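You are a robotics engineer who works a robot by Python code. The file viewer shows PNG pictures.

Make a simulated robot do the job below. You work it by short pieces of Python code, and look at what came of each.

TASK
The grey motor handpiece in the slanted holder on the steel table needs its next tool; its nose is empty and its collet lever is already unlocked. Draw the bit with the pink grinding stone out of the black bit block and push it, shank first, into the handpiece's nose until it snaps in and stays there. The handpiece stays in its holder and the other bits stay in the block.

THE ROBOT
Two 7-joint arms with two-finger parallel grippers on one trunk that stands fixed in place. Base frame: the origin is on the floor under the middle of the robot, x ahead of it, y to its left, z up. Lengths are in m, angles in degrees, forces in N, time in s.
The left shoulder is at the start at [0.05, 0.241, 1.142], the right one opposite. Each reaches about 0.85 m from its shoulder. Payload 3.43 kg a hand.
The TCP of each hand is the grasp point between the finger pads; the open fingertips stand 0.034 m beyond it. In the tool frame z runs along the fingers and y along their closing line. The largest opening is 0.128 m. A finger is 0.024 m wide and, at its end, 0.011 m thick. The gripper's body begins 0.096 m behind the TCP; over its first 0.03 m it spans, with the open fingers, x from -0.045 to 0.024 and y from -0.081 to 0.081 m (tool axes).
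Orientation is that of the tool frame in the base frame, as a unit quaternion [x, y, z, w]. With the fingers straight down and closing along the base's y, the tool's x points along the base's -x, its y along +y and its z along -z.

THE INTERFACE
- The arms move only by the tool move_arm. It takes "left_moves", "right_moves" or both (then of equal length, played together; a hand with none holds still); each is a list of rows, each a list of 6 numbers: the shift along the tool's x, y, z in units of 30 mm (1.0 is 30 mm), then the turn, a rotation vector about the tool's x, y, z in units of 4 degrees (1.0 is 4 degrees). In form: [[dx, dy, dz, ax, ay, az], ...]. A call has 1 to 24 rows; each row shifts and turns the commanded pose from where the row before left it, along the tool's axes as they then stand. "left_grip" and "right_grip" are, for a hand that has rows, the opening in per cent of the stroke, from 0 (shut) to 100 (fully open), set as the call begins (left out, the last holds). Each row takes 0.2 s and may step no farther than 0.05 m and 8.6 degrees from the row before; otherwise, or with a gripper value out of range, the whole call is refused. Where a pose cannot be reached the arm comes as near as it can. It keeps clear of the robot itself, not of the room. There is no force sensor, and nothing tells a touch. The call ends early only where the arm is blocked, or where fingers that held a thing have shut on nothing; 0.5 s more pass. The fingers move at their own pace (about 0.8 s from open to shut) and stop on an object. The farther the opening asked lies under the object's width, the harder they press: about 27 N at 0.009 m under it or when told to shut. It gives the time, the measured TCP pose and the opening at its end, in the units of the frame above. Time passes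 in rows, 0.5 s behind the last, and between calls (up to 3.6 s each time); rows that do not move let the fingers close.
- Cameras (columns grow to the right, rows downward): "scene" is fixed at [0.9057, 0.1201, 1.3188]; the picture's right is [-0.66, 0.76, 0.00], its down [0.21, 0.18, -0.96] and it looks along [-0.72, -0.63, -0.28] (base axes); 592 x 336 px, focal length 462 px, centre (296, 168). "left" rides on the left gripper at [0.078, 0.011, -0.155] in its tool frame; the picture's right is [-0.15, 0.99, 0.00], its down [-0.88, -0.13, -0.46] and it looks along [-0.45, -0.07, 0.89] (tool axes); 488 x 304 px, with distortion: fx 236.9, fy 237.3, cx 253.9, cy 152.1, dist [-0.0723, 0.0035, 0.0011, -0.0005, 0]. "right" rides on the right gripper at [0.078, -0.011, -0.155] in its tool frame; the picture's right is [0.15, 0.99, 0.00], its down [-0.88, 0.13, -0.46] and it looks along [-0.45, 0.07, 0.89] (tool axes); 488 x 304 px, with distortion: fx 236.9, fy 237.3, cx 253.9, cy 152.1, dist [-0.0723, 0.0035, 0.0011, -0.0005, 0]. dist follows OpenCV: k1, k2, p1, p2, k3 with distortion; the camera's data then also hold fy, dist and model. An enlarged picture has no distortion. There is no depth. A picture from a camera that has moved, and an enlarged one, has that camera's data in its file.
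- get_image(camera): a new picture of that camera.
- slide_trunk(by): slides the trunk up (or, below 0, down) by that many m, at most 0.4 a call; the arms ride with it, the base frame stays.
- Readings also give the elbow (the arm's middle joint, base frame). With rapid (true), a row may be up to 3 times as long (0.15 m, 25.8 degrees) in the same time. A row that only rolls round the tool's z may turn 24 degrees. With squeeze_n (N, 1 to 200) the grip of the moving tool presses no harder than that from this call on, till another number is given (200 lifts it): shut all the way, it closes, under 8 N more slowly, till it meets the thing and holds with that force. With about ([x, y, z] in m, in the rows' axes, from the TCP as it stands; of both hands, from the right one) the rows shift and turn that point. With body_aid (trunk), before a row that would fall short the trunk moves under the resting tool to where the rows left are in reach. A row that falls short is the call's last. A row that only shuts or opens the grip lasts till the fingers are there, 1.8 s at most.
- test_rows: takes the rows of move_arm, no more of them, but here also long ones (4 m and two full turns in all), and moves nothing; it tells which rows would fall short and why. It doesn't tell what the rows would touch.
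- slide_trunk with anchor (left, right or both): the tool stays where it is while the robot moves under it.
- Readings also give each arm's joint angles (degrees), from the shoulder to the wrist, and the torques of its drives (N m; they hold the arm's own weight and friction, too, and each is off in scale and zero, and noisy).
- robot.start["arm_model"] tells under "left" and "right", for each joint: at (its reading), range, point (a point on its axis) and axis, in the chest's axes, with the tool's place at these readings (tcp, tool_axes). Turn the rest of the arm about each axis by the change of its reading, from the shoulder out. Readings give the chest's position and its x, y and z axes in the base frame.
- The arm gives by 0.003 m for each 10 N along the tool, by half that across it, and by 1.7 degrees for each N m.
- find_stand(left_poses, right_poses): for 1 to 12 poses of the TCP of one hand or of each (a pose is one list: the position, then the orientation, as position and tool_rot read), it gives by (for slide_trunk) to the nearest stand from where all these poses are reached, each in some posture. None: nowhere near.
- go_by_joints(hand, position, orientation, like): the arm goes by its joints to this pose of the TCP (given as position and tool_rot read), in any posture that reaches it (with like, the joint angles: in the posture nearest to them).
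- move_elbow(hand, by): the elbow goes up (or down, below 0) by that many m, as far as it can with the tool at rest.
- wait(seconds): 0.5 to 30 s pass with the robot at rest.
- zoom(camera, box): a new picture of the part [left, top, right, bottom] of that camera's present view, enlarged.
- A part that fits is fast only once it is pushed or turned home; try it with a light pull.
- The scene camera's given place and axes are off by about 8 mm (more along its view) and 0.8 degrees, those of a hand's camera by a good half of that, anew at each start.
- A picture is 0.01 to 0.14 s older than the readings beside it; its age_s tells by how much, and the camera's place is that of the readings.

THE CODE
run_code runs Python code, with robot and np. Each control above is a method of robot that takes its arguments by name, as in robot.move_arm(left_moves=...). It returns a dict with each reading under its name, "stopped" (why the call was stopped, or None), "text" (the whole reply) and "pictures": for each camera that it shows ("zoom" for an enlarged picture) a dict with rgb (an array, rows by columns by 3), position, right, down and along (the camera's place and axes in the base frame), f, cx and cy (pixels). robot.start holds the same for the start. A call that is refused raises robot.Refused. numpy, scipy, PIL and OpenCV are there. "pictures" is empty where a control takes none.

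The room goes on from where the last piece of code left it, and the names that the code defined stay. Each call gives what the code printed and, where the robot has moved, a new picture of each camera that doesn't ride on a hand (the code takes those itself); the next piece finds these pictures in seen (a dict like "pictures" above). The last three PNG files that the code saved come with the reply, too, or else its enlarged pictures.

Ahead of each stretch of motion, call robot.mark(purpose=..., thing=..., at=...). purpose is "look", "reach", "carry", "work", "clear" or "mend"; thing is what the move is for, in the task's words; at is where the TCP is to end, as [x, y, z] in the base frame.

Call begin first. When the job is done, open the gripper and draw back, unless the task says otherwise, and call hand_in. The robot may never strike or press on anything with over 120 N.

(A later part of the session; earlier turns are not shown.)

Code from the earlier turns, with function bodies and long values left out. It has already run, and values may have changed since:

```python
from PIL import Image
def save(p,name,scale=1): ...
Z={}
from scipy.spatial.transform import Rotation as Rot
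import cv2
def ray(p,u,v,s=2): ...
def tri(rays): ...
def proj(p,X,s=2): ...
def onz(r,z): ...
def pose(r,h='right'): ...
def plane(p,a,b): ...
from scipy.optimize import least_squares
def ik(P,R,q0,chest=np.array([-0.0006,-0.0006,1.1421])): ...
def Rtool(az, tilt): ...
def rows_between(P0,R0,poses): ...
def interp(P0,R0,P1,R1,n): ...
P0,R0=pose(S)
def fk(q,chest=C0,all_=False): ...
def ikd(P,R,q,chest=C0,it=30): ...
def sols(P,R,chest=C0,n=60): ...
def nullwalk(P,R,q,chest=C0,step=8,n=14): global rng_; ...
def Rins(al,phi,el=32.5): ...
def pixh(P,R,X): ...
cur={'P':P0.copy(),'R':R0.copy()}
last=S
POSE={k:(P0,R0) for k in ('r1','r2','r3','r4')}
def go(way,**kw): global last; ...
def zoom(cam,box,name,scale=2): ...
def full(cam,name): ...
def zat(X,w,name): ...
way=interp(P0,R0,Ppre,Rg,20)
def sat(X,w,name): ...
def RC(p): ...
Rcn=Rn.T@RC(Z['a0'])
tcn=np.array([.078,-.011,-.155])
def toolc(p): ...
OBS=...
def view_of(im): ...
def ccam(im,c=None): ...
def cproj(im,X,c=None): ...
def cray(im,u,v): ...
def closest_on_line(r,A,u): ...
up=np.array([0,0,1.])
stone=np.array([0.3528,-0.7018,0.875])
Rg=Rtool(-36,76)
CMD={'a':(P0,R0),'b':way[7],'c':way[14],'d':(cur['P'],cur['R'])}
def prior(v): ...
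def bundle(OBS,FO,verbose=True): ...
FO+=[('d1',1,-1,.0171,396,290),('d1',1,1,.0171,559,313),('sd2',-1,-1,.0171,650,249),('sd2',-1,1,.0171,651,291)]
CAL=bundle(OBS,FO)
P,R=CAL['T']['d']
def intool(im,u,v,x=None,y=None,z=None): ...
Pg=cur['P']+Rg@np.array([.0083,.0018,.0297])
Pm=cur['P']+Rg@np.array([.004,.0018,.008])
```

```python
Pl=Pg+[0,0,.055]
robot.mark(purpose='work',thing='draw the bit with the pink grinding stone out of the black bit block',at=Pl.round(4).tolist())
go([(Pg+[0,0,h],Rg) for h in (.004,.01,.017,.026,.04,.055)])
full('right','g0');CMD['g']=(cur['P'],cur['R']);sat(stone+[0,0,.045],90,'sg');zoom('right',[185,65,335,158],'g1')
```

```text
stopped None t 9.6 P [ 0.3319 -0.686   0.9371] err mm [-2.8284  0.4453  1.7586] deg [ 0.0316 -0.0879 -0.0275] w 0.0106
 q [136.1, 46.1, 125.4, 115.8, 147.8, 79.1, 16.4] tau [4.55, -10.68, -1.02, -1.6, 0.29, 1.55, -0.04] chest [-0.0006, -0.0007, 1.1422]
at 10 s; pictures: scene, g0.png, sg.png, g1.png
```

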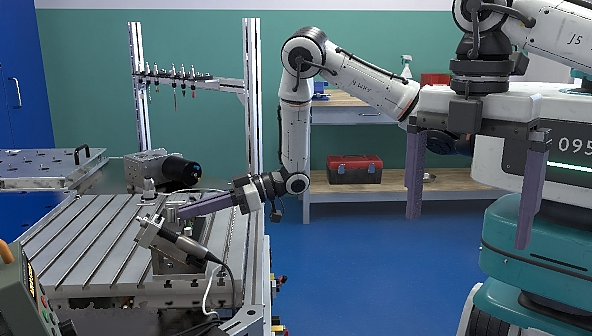

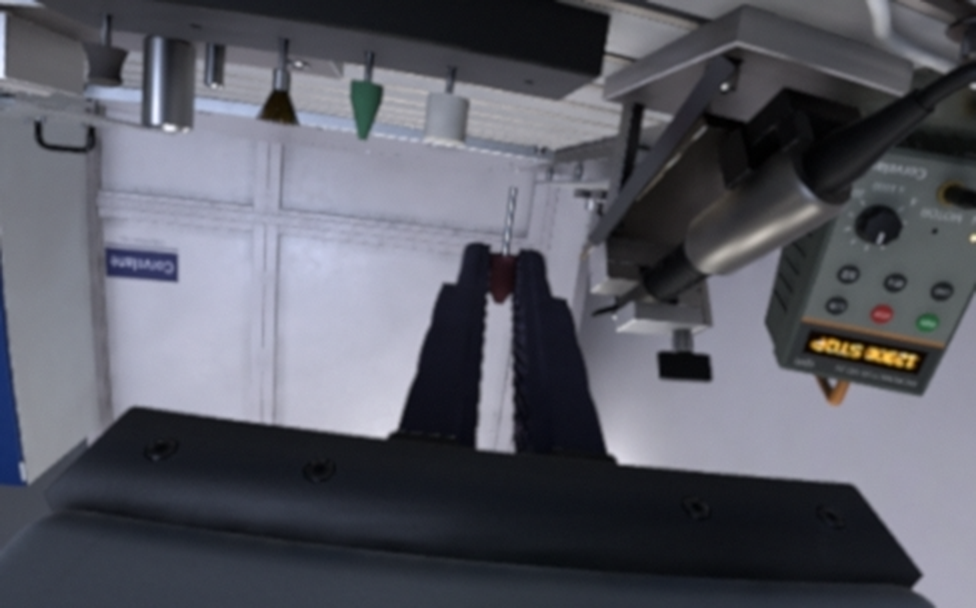

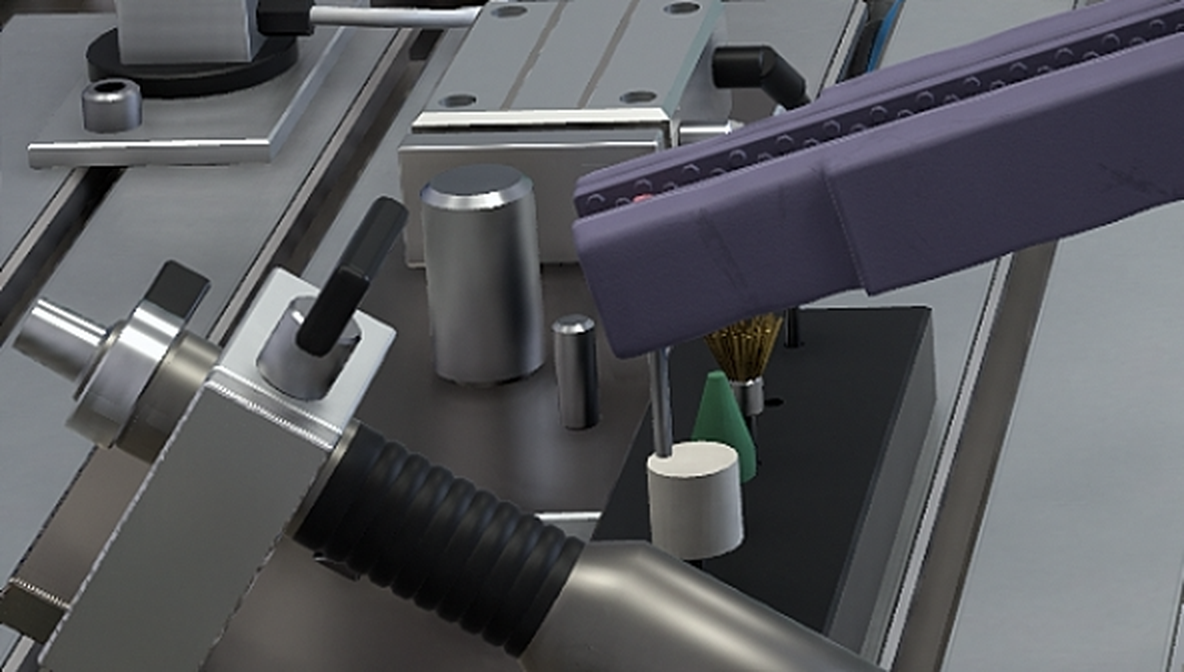

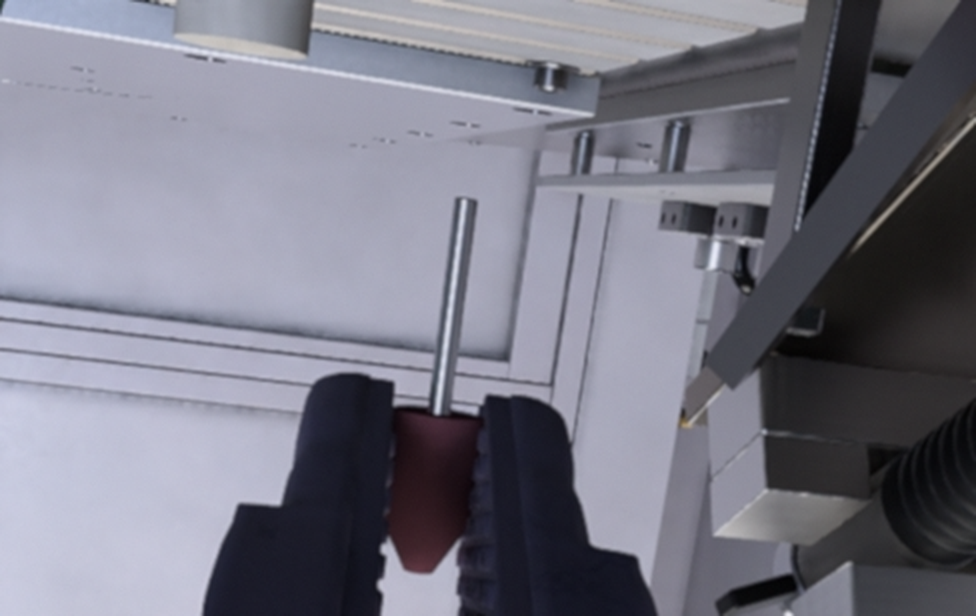

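```python
zoom('right',[395,110,485,200],'g4');zoom('right',[80,10,300,90],'g6');zoom('right',[290,105,400,200],'g2')
print((toolc(Z['g0'])[0]-cur['P'])*1000,(fk(last['right_joint angles'])[0]-cur['P'])*1000,Z['g0']['position'],Z['g2']['position'])
```

```text
[-1.276   0.9235  0.2545] [-2.2398 -1.1399  1.3103] [ 0.19   -0.5948  0.8979] [ 0.19   -0.5948  0.8979]
at 10 s; pictures: g4.png, g6.png, g2.png
```

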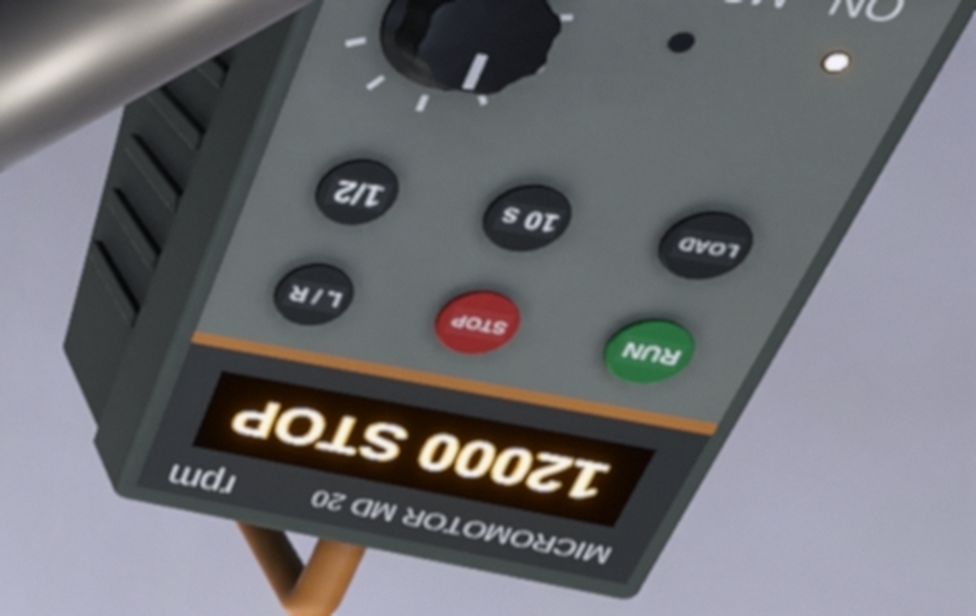

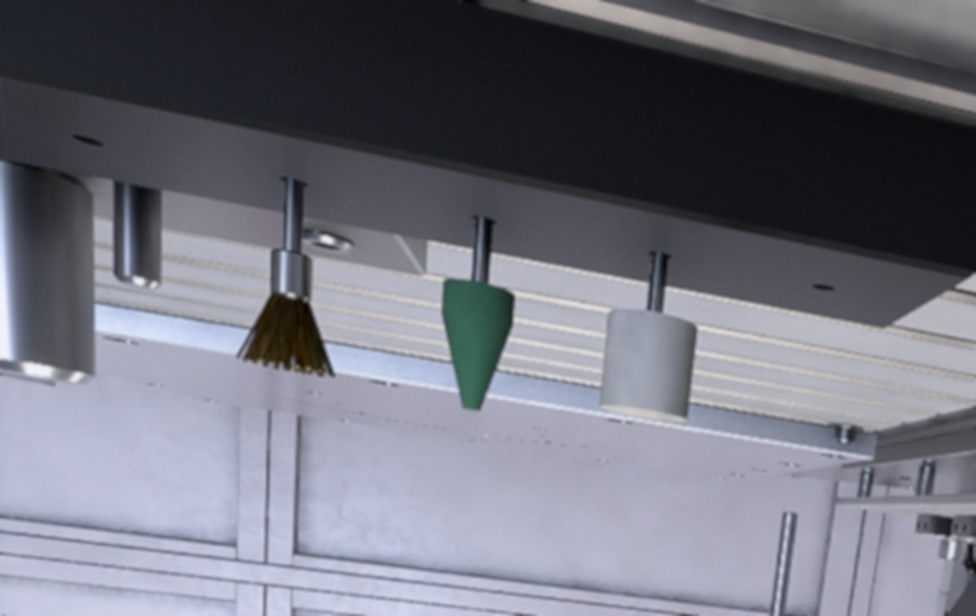

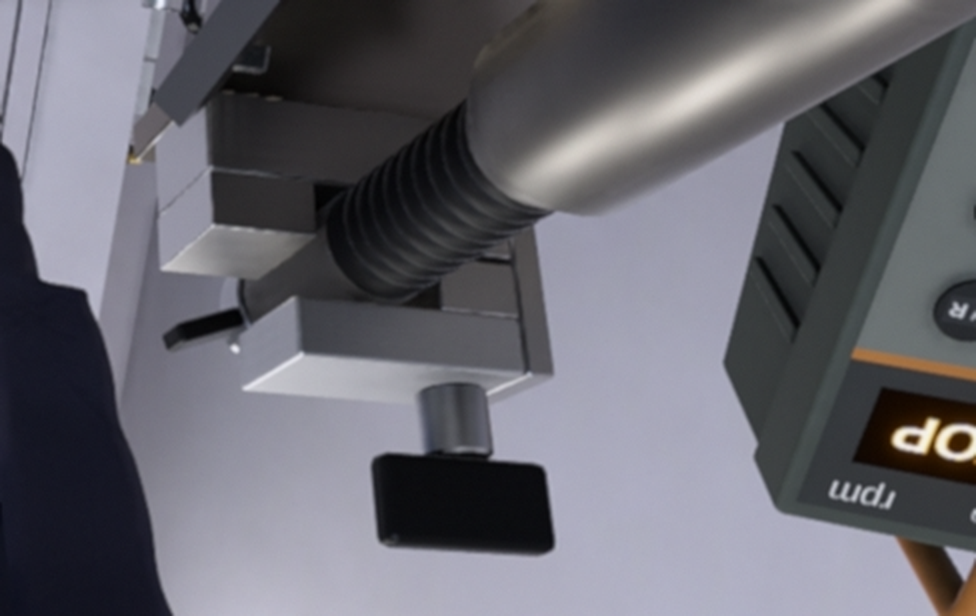

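```python
for n,o in [('white',('g6',644,412)),('green',('g6',470,408)),('pin',('g6',138,286)),('pinkhole',('g6',823,287)),('greenhole',('g6',484,219)),('blockA',('g6',885,326)),('stop',('g4',478,322)),('run',('g4',650,351)),('lr',('g4',314,294)),('led',('g4',836,62)),('led2',('g4',681,42)),('clampA',('g2',302,353)),('clampB',('g2',242,390))]: OBS[n].append(o)
OBS['gtip']=[('g1',466,198),('sg',664,455)];OBS['gtop']=[('g1',417,570),('sg',646,199)]
FO+=[('sg',-1,1,.0106,572,224)]
CAL=bundle(OBS,FO)
P,R=CAL['T']['g'];bt=R.T@(CAL['X']['gtip']-P);bh=R.T@(CAL['X']['gtop']-P);bd=(bt-bh)/np.linalg.norm(bt-bh)
print(bt*1000,bh*1000,bd,np.degrees(np.arccos(bd[2])),np.linalg.norm(bt-bh),intool('g1',440,414,z=.027))
def azel(d): d=d/np.linalg.norm(d);return np.degrees(np.arctan2(d[1],d[0])),np.degrees(np.arcsin(d[2]))
print(azel(CAL['X']['nose']-CAL['X']['bootend']))
def overlay(im,name,segs=(),pts=(),crop=None,k=1):
    I=np.array(Image.fromarray(Z[im]['rgb']).resize((Z[im]['rgb'].shape[1]*2*k,Z[im]['rgb'].shape[0]*2*k),Image.LANCZOS))
    for s_,col in segs:
        cv2.polylines(I,[np.round((cproj(im,np.array(s_))*k-.5)*16).astype(np.int32)],False,col,1,cv2.LINE_AA,4)
    if crop: I=I[crop[1]*k:crop[3]*k,crop[0]*k:crop[2]*k]
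    Image.fromarray(I).save(name+'.png')
def cyl(im,A,u,t0,t1,r,col=(0,255,0)):
    t,_=ccam(im);n=np.cross(u,A-t);n/=np.linalg.norm(n);return [([A+u*t0+s*r*n,A+u*t1+s*r*n],col) for s in (-1,1)]
def circ(A,u,r,col=(255,0,0)):
    a=np.cross(u,[0,0,1.]);a/=np.linalg.norm(a);b=np.cross(u,a);return [([A+r*(a*np.cos(t)+b*np.sin(t)) for t in np.linspace(0,2*np.pi,50)],col)]
nose=CAL['X']['nose'];ax=nose-CAL['X']['bootend'];ax/=np.linalg.norm(ax)
for im in ('s1','b2','b3'):
    overlay(im,'o'+im,cyl(im,nose,ax,0,-.012,.005)+cyl(im,nose,ax,-.015,-.035,.0105)+cyl(im,nose,ax,-.105,-.16,.0145)+circ(nose,ax,.005)+[([nose+ax*.01,nose-ax*.2],(255,255,0))])
```

```text
hand [2.553  1.734  0.0165] [-0.0702 -0.0058  0.2326] sd [0.6737 0.4327 0.8125] 
scene [ 6.9226  1.0116 -4.1219] [0.0497 0.0623 0.2416] fo [-0.2765  0.76   -0.1336]
pink [ 0.353  -0.7007  0.8837] [0.5 0.4 0.4] [ 0.1  0.1  0.   0.6 -2.2 -0.1  0.6 -0.8  0.8  0.5]
white [ 0.3319 -0.7219  0.8784] [0.5 0.4 0.4] [ 0.8  0.9  1.1  0.8 -0.9 -0.1  0.2  0.8  0.3 -1.  -1.4  1.5]
green [ 0.3108 -0.7432  0.8823] [0.5 0.5 0.4] [ 0.1  0.8  0.3  0.3 -1.1  0.4 -0.3 -1.2  0.3  0.8  0.6  0.6]
pinkhole [ 0.3537 -0.7013  0.8513] [0.7 0.6 0.5] [ 0.7 -0.   0.3  0.3 -1.3 -0.2]
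greenhole [ 0.3112 -0.7437  0.8512] [0.7 0.6 0.5] [ 1.9 -0.  -0.7  1.4 -1.3 -0.9]
blockA [ 0.3841 -0.704   0.851 ] [0.7 0.6 0.5] [-0.6  0.6 -0.  -0.7 -0.2  0.1  0.7  0.2]
blockB [ 0.3502 -0.6695  0.8303] [0.8 0.6 0.6] [ 0.6  0.5 -0.4 -0.3  0.   0.1]
pin [ 0.2904 -0.8178  0.8664] [0.6 0.6 0.4] [ 0.5 -0.6 -1.2 -0.6  0.3  0.1  1.2 -1.2]
hex [ 0.3851 -0.4542  0.7982] [1.1 0.7 0.8] [ 0.3  0.2 -0.1 -0.9 -0.1  0.7]
screw [ 0.5297 -0.4507  0.8006] [1.6 0.9 1.2] [ 0.5 -0.3  0.4  0.3 -0.5 -0.2]
bolt [ 0.3665 -0.5616  0.8398] [0.8 0.5 0.5] [ 0.3 -0.1 -0.9 -0.7  2.9  1.7 -1.1 -0.8]
plateC [ 0.3488 -0.6259  0.83  ] [0.9 0.6 0.8] [ 0.8 -0.1 -1.1  0.3  0.3 -0.1]
frameA [ 0.4199 -0.4674  0.7964] [1.3 0.8 1.1] [-0.  -1.   0.7  1.2 -0.4 -0.4]
stop [ 0.7156 -0.5244  0.9484] [1.8 1.  1.1] [-0.1  0.3 -0.2 -0.7  0.3  0.2 -0.1  0.1]
run [ 0.7273 -0.4866  0.9482] [1.9 1.1 1.1] [ 0.3  0.2  0.4 -0.6  0.2  0.7 -0.6 -0.4]
lr [ 0.7031 -0.5624  0.9481] [1.8 0.9 1.1] [ 1.   0.1 -0.3 -0.2 -0.5  0.7 -0.  -0.6]
led [ 0.7138 -0.4749  0.8695] [2.  1.1 1.1] [-0.3  0.4 -0.4 -0.5 -0.2 -0.3  0.6  0.5]
led2 [ 0.7048 -0.5053  0.8692] [1.9 1.  1.1] [ 0.2  0.3 -0.  -0.5 -0.5  0.1  0.3  0.1]
nose [ 0.4742 -0.6896  0.9576] [0.5 0.5 0.5] [-0.2 -0.2  0.2 -0.3]
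clampA [ 0.4255 -0.6637  0.9477] [0.5 0.4 0.4] [-0.6 -0.7 -0.6  2.5  0.1  2.2 -0.1  0.8]
clampB [ 0.4382 -0.6765  0.9596] [0.5 0.4 0.4] [-1.2 -1.5  0.7  2.2 -0.3  0.6  0.4  0.2]
farhole [ 0.7359 -0.9272  0.8463] [4.4 3.2 2.4] [-0.1 -0.   0.2  0. ]
bootend [ 0.3583 -0.5749  0.8529] [0.8 0.5 0.5] [-1.9 -1.9  6.9 -1.1  2.4 -0.2 -1.2 -0.4]
gtip [ 0.352  -0.7003  0.892 ] [0.6 0.4 0.4] [ 0. -0. -0. -0.]
gtop [ 0.3521 -0.7001  0.9398] [0.5 0.4 0.3] [-0.1  0.3 -0.   0.4]
[-1.2  0.4  0.6 -1.  -1.3 -0.4  0.   0.4 -0.2  0.5 -1.7 -0.2  0.7 -1.9
  0.1 -0.1  2.1 -0.4  0.3 -1.1  0.8  1.1  1.7  1.3 -1.  -1.4 -0.8 -0.9
 -0.7  0.2 -0.6 -0.8  0.5 -0.1  1.7  0.3  0.8 -0.7 -0.8 -0.2 -0.9 -0.4
  0.6 -2.9]
a vs cmd [ 0.4295 -0.1184  0.1706] [-0.0074  0.0328  0.0577]
b vs cmd [-1.1515  0.5451  0.2043] [ 0.153   0.0516 -0.1201]
c vs cmd [0.0484 0.4829 0.0217] [-0.2368  0.1219  0.0365]
d vs cmd [-0.2437 -0.3215  0.6144] [ 0.0559 -0.1389 -0.0476]
g vs cmd [-1.5144  0.203   0.7354] [ 0.0775 -0.0141  0.0234]
[37.0747 -0.4203 33.4767] [-9.3271 -0.1338 21.8512] [ 0.97  -0.006  0.243] 75.93493921701275 0.04783674190491135 [10.7755  0.0659 27.    ]
(np.float64(-44.692337686300675), np.float64(32.71366634944493))
at 10 s; pictures: os1.png, ob2.png, ob3.png
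```

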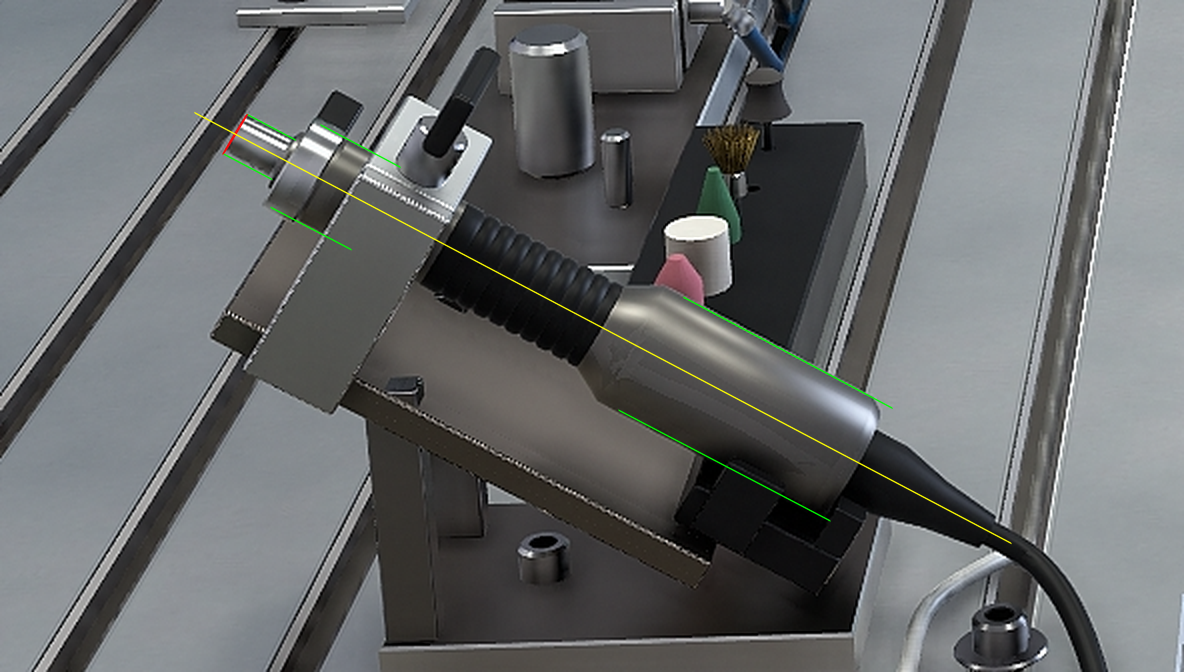

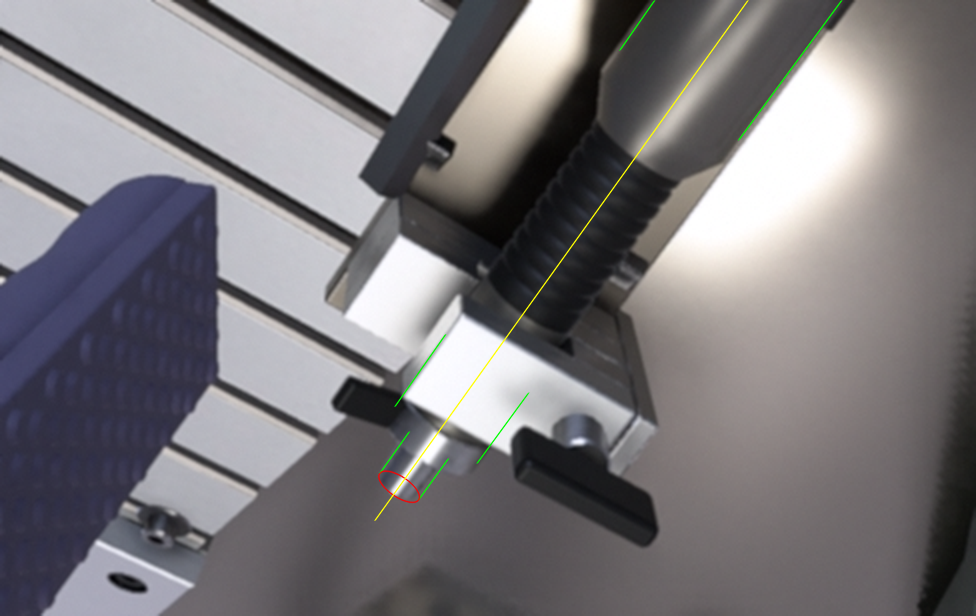

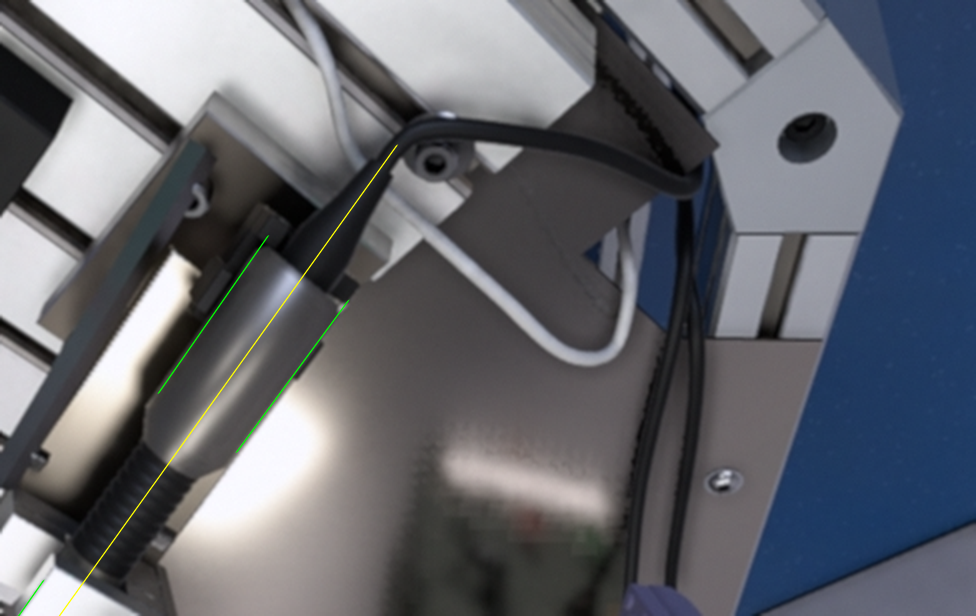

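```python
from scipy.ndimage import map_coordinates,gaussian_filter1d
zoom('right',[215,85,295,135],'g7')
def strip(im,A,u,ts,half=.008,n=161):
    t,_=ccam(im);nn=np.cross(u,A-t);nn/=np.linalg.norm(nn);ss=np.linspace(-half,half,n)
    X=A+np.asarray(ts)[:,None,None]*u+ss[None,:,None]*nn;uv=cproj(im,X)/2-.5
    I=Z[im]['rgb'].astype(float)
    return ss,np.stack([map_coordinates(I[...,c],[uv[...,1],uv[...,0]],order=3,mode='nearest') for c in range(3)],-1),nn
def edges(im,A,u,t0,t1,r,win=.0006,c=0):
    ss,I,nn=strip(im,A,u,np.linspace(t0,t1,12),half=r+.004,n=801);pr=I.mean(0);g=np.linalg.norm(np.gradient(pr,axis=0),axis=1);out=[]
    for s in (-1,1):
        m=np.abs(ss-c-s*r)<win;out.append(ss[m][np.argmax(g[m])])
    return np.array([(out[0]+out[1])/2,(out[1]-out[0])/2])*1000
P,R=CAL['T']['g']
for t in (-.003,-.008,-.013,-.018,-.022): print(t,edges('g7',P+R@bt,R@bd,t+.002,t-.002,.0015),edges('sg',P+R@bt,R@bd,t+.002,t-.002,.0015))
print(R.T@strip('g7',P+R@bt,R@bd,[0])[2],R.T@strip('sg',P+R@bt,R@bd,[0])[2])
U=np.array([ax[0],ax[1],0]);U/=np.linalg.norm(U);Rw=np.cross(up,U);TB=np.c_[U,Rw,up];Nn=np.cross(ax,Rw)
def Ralign(bd,phi):
    R=Rot.from_rotvec(Rw*np.radians(90-azel(ax)[1])).as_matrix()@Rtool(azel(ax)[0]+phi,76)
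    v=np.cross(R@bd,-ax);return Rot.from_rotvec(v/np.linalg.norm(v)*np.arcsin(np.linalg.norm(v))).as_matrix()@R
Ri=Ralign(bd,8)
B=[cur['P']+cur['R']@bt,nose+TB@[-.045,-.095,-.02],nose+TB@[.025,-.065,.016],nose+ax*.008]
def carry(B,Ri,N=14):
    rv=Rot.from_matrix(cur['R'].T@Ri).as_rotvec();out=[]
    for k in range(1,N+1):
        s=k/N;s=.5*s+.5*(3*s*s-2*s**3)
        T=(1-s)**3*B[0]+3*s*(1-s)**2*B[1]+3*s*s*(1-s)*B[2]+s**3*B[3];R=cur['R']@Rot.from_rotvec(rv*s).as_matrix();out.append((T-R@bt,R))
    return out
cw=carry(B,Ri)
def box(a,b,n=6): return np.array(np.meshgrid(*[np.linspace(a[i],b[i],n) for i in range(3)])).reshape(3,-1).T
HB=np.c_[ax,Rw,Nn]
def dbox(X,a,b): x=(X-nose)@HB;return np.linalg.norm(np.maximum(0,np.maximum(np.array(a)-x,x-np.array(b))),axis=1).min()
parts={'bit':bt-np.linspace(0,.03,5)[:,None]*bd,'fing':box([-.012,-.023,-.096],[.012,.023,.034],10),'body':box([-.045,-.081,-.15],[.03,.081,-.096],10),'cam':box([.06,-.03,-.2],[.11,.01,-.145])}
for P,R in cw:
    print(((P+R@bt-nose)@TB*1000).round(0),{k:round(1000*min(dbox(P+v@R.T,[-.18,-.045,-.12],[-.012,.045,.045]),dbox(P+v@R.T,[-.02,-.005,-.005],[0,.005,.005]))) for k,v in parts.items()})
print(robot.test_rows(right_moves=rows_between(cur['P'],cur['R'],cw+[(cw[-1][0]-ax*.035,Ri)]))['text'])
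```

```text
-0.003 [-0.055  1.43 ] [0.11   1.5675]
-0.008 [-0.0619  1.4369] [0.1306 1.5469]
-0.013 [-0.0688  1.43  ] [0.0687 1.6087]
-0.018 [-0.1031  1.4231] [0.1306 1.7119]
-0.022 [-0.0894  1.4369] [-0.0413  1.6637]
[-0.0169 -0.9989  0.043 ] [ 0.2428 -0.0289 -0.9697]
[-74. -93. -60.] {'bit': 48, 'fing': 23, 'body': 51, 'cam': 103}
[-67. -92. -53.] {'bit': 47, 'fing': 22, 'body': 59, 'cam': 101}
[-59. -91. -44.] {'bit': 46, 'fing': 21, 'body': 67, 'cam': 100}
[-49. -89. -35.] {'bit': 43, 'fing': 19, 'body': 74, 'cam': 99}
[-39. -85. -26.] {'bit': 39, 'fing': 15, 'body': 80, 'cam': 103}
[-27. -79. -17.] {'bit': 34, 'fing': 10, 'body': 84, 'cam': 111}
[-16. -72.  -9.] {'bit': 27, 'fing': 11, 'body': 87, 'cam': 118}
[ -7. -63.  -3.] {'bit': 18, 'fing': 22, 'body': 88, 'cam': 125}
[  1. -52.   2.] {'bit': 16, 'fing': 35, 'body': 88, 'cam': 130}
[  6. -41.   5.] {'bit': 20, 'fing': 34, 'body': 90, 'cam': 134}
[  9. -30.   6.] {'bit': 23, 'fing': 36, 'body': 92, 'cam': 134}
[ 10. -18.   6.] {'bit': 18, 'fing': 36, 'body': 94, 'cam': 134}
[ 9. -8.  6.] {'bit': 11, 'fing': 35, 'body': 94, 'cam': 134}
[ 7. -0.  4.] {'bit': 8, 'fing': 32, 'body': 94, 'cam': 134}
every row is in reach
at 10 s; pictures: scene, g7.png
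```

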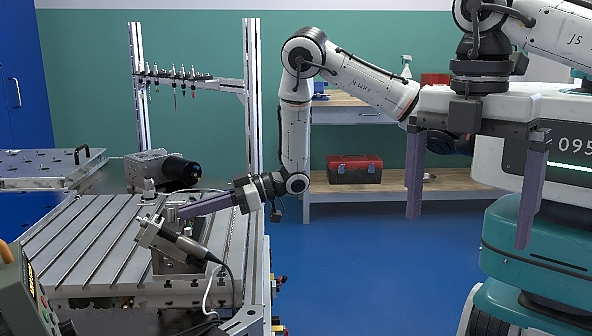

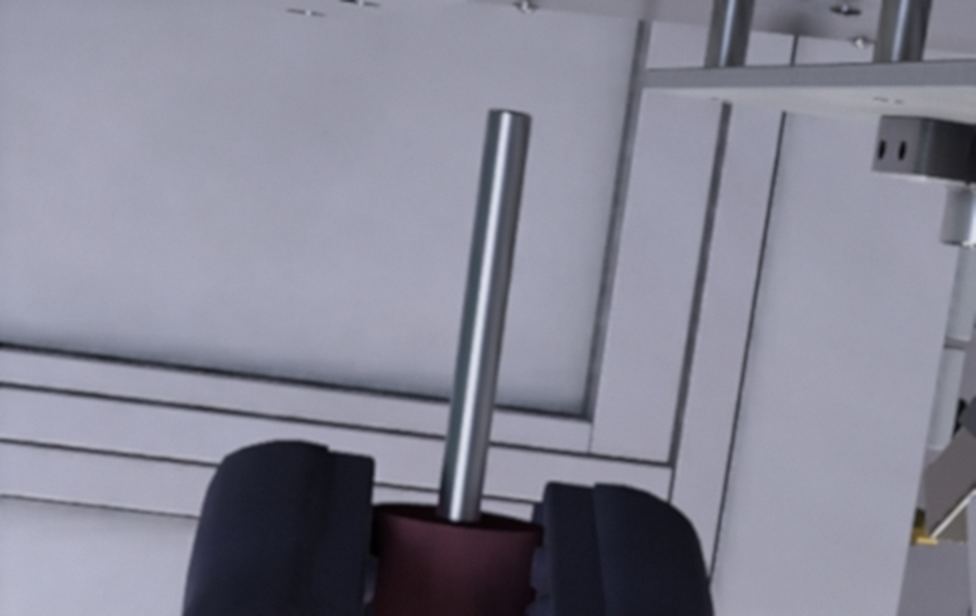

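```python
bt=bt+[0,.00005,-.0001];bd=bd+[0,-.002,0];bd/=np.linalg.norm(bd);Ri=Ralign(bd,8)
B=[cur['P']+cur['R']@bt,nose+TB@[-.035,-.097,-.02],nose+TB@[.025,-.078,.016],nose+ax*.007]
cw=carry(B,Ri)
robot.mark(purpose='carry',thing='bit with the pink grinding stone to the handpiece nose',at=cw[-1][0].round(4).tolist())
go(cw)
def look(v):
    full('right',v+'0');CMD[v]=(cur['P'],cur['R']);zoom('right',[195,10,335,140],v+'2');zoom('scene',[80,183,179,239],'s'+v);zoom('right',[216,62,298,113],v+'1')
look('h')
```

```text
stopped None t 12.9 P [ 0.4942 -0.7129  1.0049] err mm [0.6493 0.4388 0.2143] deg [ 0.142  -0.0214  0.3043] w 0.0106
 q [116.4, 31.0, 114.7, 42.9, 61.5, 69.6, 151.9] tau [10.04, -7.64, -2.46, -3.6, 0.25, -0.4, -0.03] chest [-0.0007, -0.0005, 1.1422]
at 13 s; pictures: scene, h2.png, sh.png, h1.png
```

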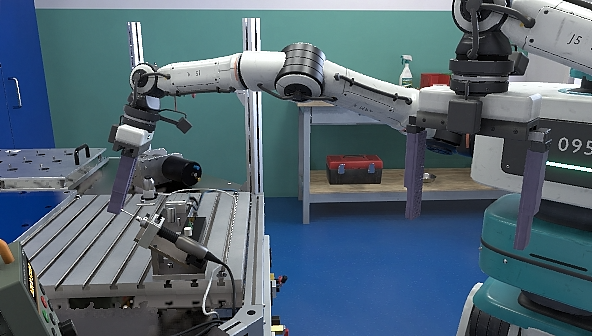

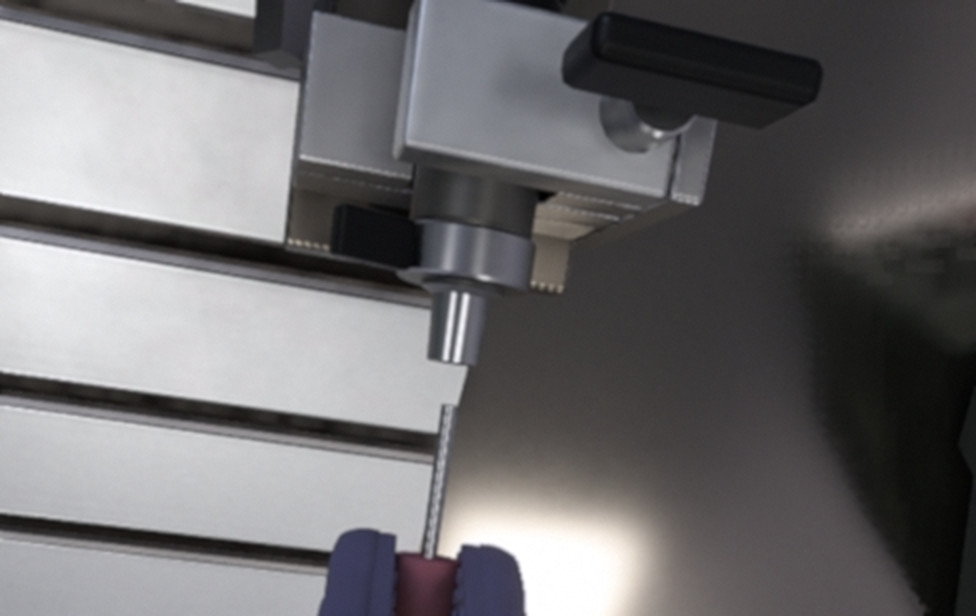

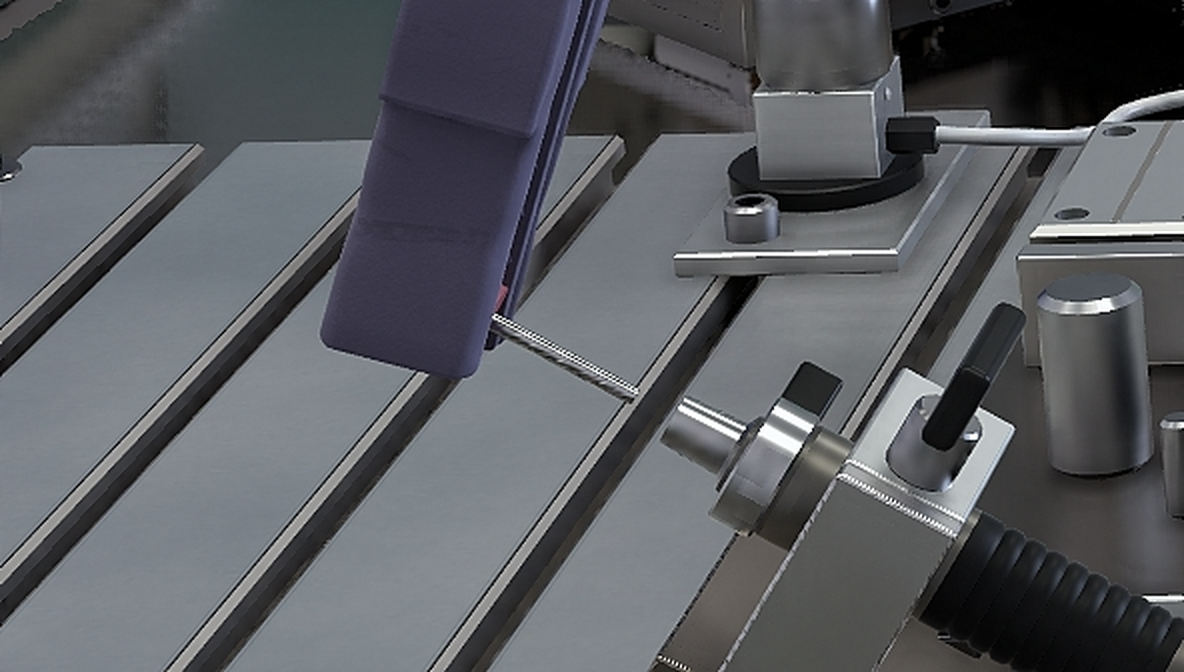

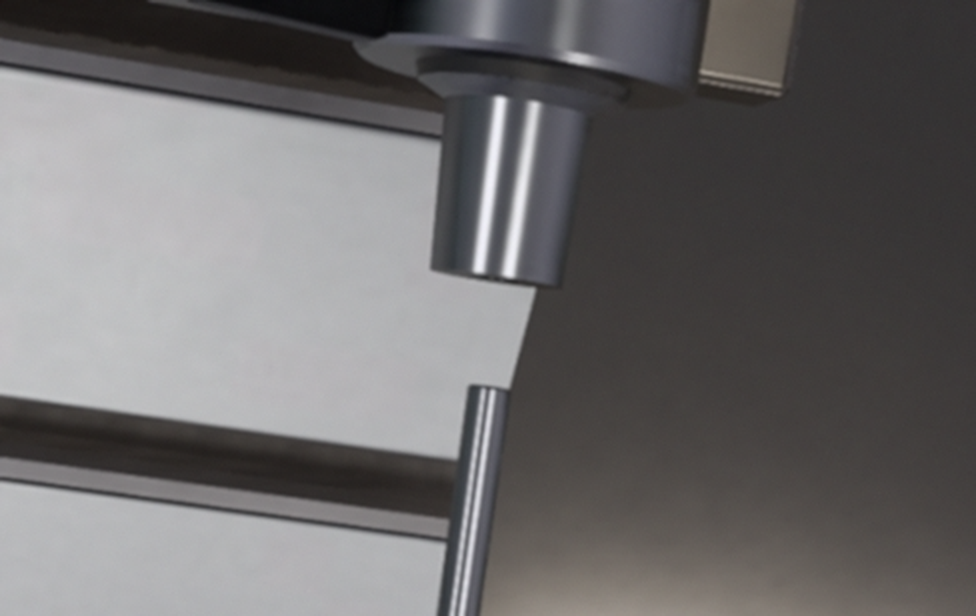

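```python
def measure(v,ts=(.010,.015,.020),show=True):
    CAL['T'][v]=prior(v);out=[]
    for im in (v+'1','s'+v):
        print(im,'n',strip(im,nose,ax,[0])[2]@HB)
        for t,r in ((-.002,.0045),(-.005,.0047),(-.009,.0048)): print('  nose',t,edges(im,nose,ax,t-.001,t+.001,r,.001))
        for t in ts: print('  shank',t,edges(im,nose,ax,t-.0015,t+.0015,.0015,.0009))
        ss,I,nn=strip(im,nose,ax,np.linspace(.032,-.018,1001),.008,321);I=np.ascontiguousarray(np.clip(I,0,255).astype(np.uint8).transpose(1,0,2))
        I[160,::6]=(255,0,0);I[::6,640]=(255,0,0)
        for y in (130,190,70,250): I[y,::8]=(0,255,0)
        out.append(I)
    Image.fromarray(np.vstack(out)).save('m.png')
measure('h')
overlay('h2','oh2',cyl('h2',nose,ax,0,-.012,.0047)+cyl('h2',nose,ax,-.015,-.035,.0115)+[([nose+ax*.04,nose-ax*.08],(255,255,0))])
```

```text
h1 n [-0.      0.9827  0.1854]
  nose -0.002 [-0.0956  4.1969]
  nose -0.005 [-0.0435  4.35  ]
  nose -0.009 [-0.055  4.521]
  shank 0.01 [0.055  0.7425]
  shank 0.015 [0.0413 0.715 ]
  shank 0.02 [-0.0138  0.7425]
sh n [ 0.      0.4454 -0.8953]
  nose -0.002 [0.34   3.9313]
  nose -0.005 [0.4024 4.1216]
  nose -0.009 [0.121 4.499]
  shank 0.01 [-0.1238  1.155 ]
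  shank 0.015 [-0.165   1.1138]
  shank 0.02 [-0.1581  1.1069]
at 13 s; pictures: m.png, oh2.png
```

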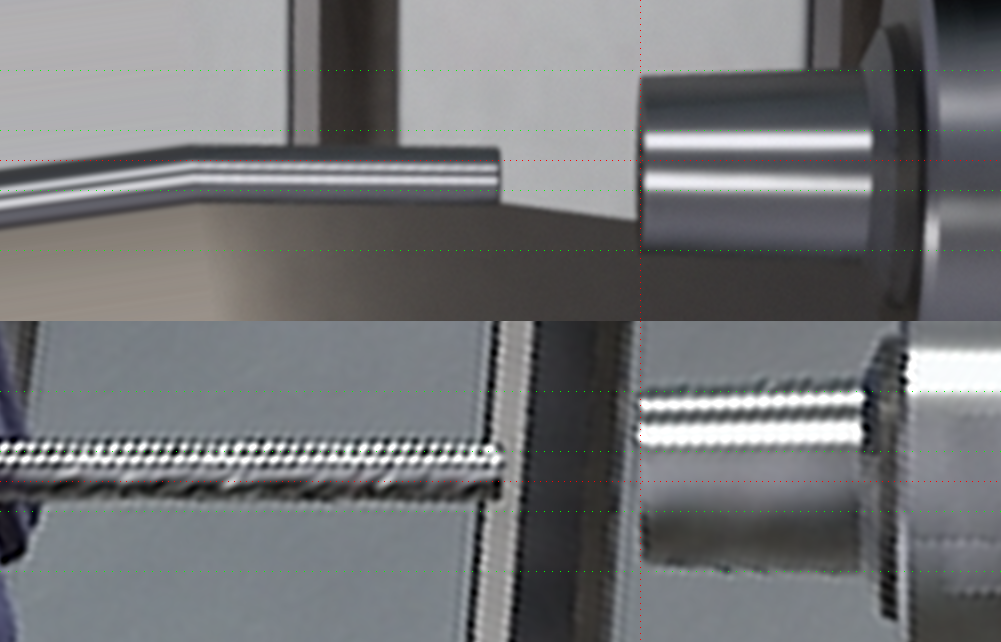

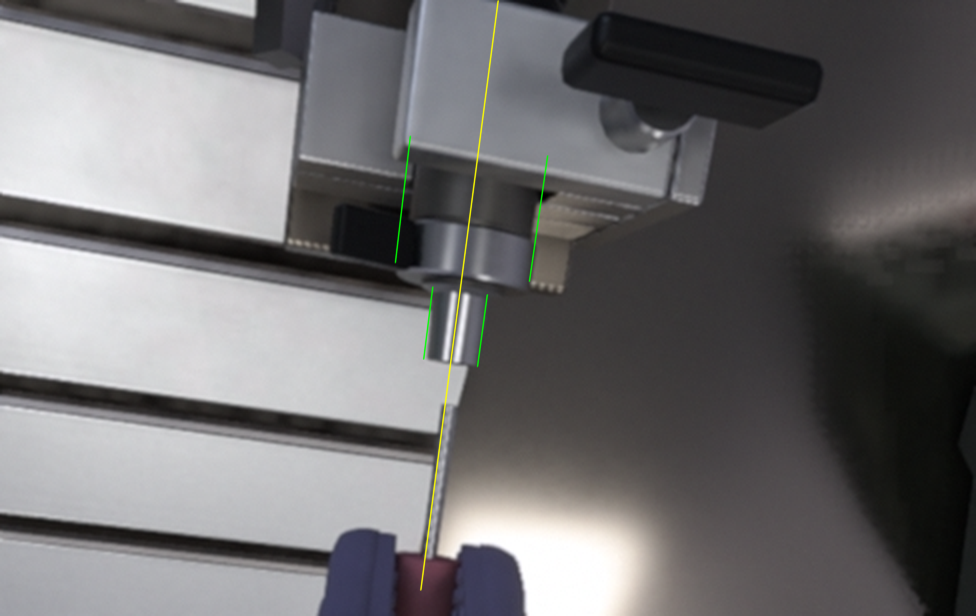

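```python
def step(d,n=1,**kw):
    P=cur['P']+HB@(np.array(d)/1000);return go(interp(cur['P'],cur['R'],P,cur['R'],n),**kw)
robot.mark(purpose='carry',thing='bit with the pink grinding stone to the handpiece nose',at=(cur['P']+HB@[-.005,-.00056,-.00067]).round(4).tolist())
step([-5,-.56,-.67],2)
def look(v):
    full('right',v+'0');CMD[v]=(cur['P'],cur['R']);zoom('scene',[80,183,179,239],'s'+v);zoom('right',[214,76,296,127],v+'1')
def measure(v):
    CAL['T'][v]=prior(v);out=[]
    for im in (v+'1','s'+v):
        ss,I,nn=strip(im,nose,ax,np.linspace(.018,-.012,1201),.006,481);I=np.ascontiguousarray(np.clip(I,0,255).astype(np.uint8).transpose(1,0,2))
        I[240,::6]=(255,0,0);I[::6,720]=(255,0,0)
        for y in (180,300,60,420): I[y,::8]=(0,255,0)
        out.append(I)
    Image.fromarray(np.vstack(out)).save('m.png')
look('i');measure('i')
```

```text
stopped None t 13.6 P [ 0.4899 -0.7116  1.0025] err mm [-0.5236 -0.5671  1.0802] deg [ 0.0414 -0.232   0.4098] w 0.0106
 q [117.0, 30.1, 114.7, 45.7, 61.8, 68.5, 150.4] tau [10.62, -7.8, -2.83, -3.99, 0.17, -0.17, 0.01] chest [-0.0006, -0.0006, 1.1422]
at 14 s; pictures: scene, si.png, i1.png, m.png
```

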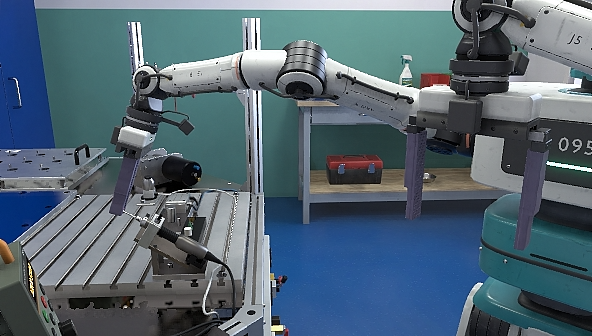

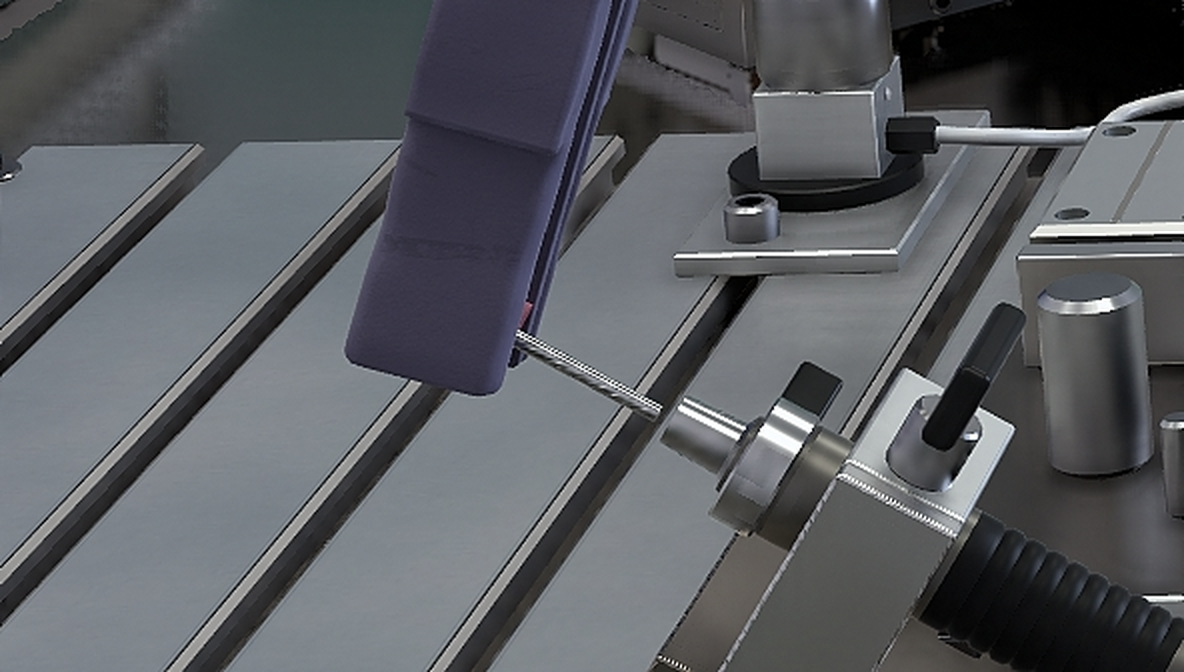

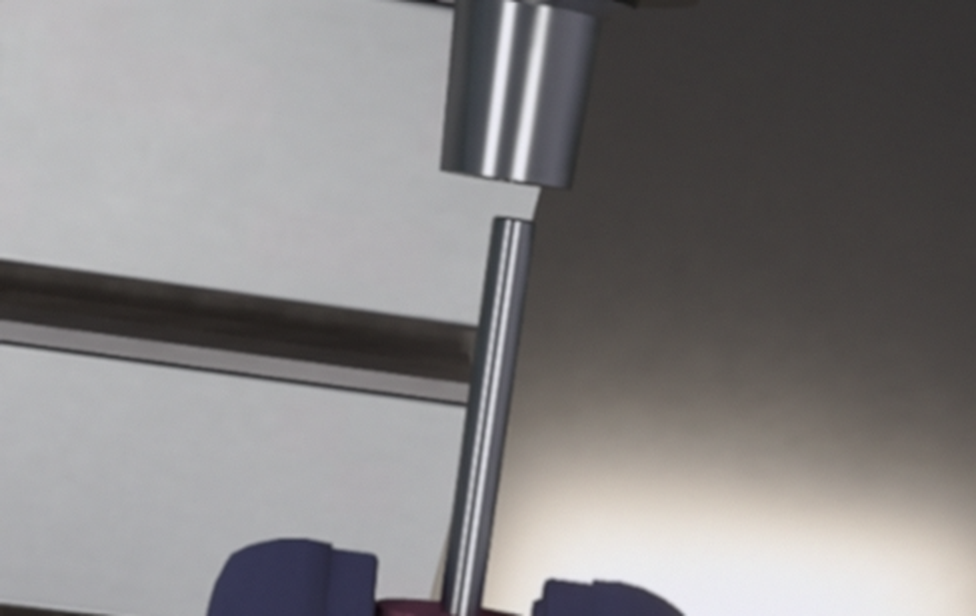

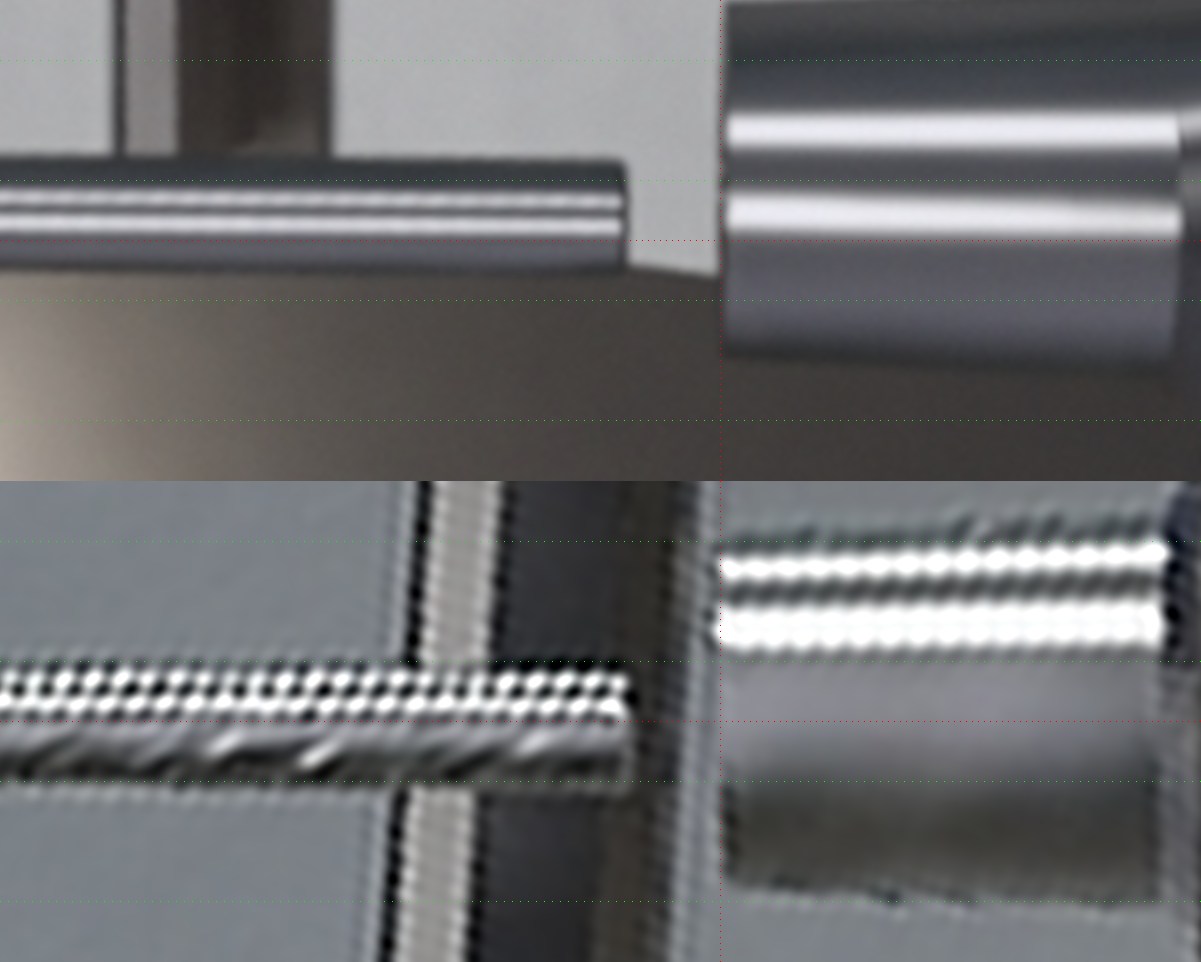

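```python
robot.mark(purpose='carry',thing='bit with the pink grinding stone to the handpiece nose',at=(cur['P']+HB@[-.001,-.00108,-.0001]).round(4).tolist())
step([-.9,-1.08,-.11],1)
look('j');measure('j')
```

```text
stopped None t 14.1 P [ 0.4892 -0.7095  1.001 ] err mm [0.032  1.8099 0.1591] deg [ 0.0162 -0.1064  0.1389] w 0.0106
 q [117.1, 29.9, 114.7, 46.3, 61.9, 68.3, 150.0] tau [10.52, -8.09, -2.43, -3.53, 0.21, -0.29, 0.02] chest [-0.0006, -0.0006, 1.1422]
at 14 s; pictures: scene, sj.png, j1.png, m.png
```

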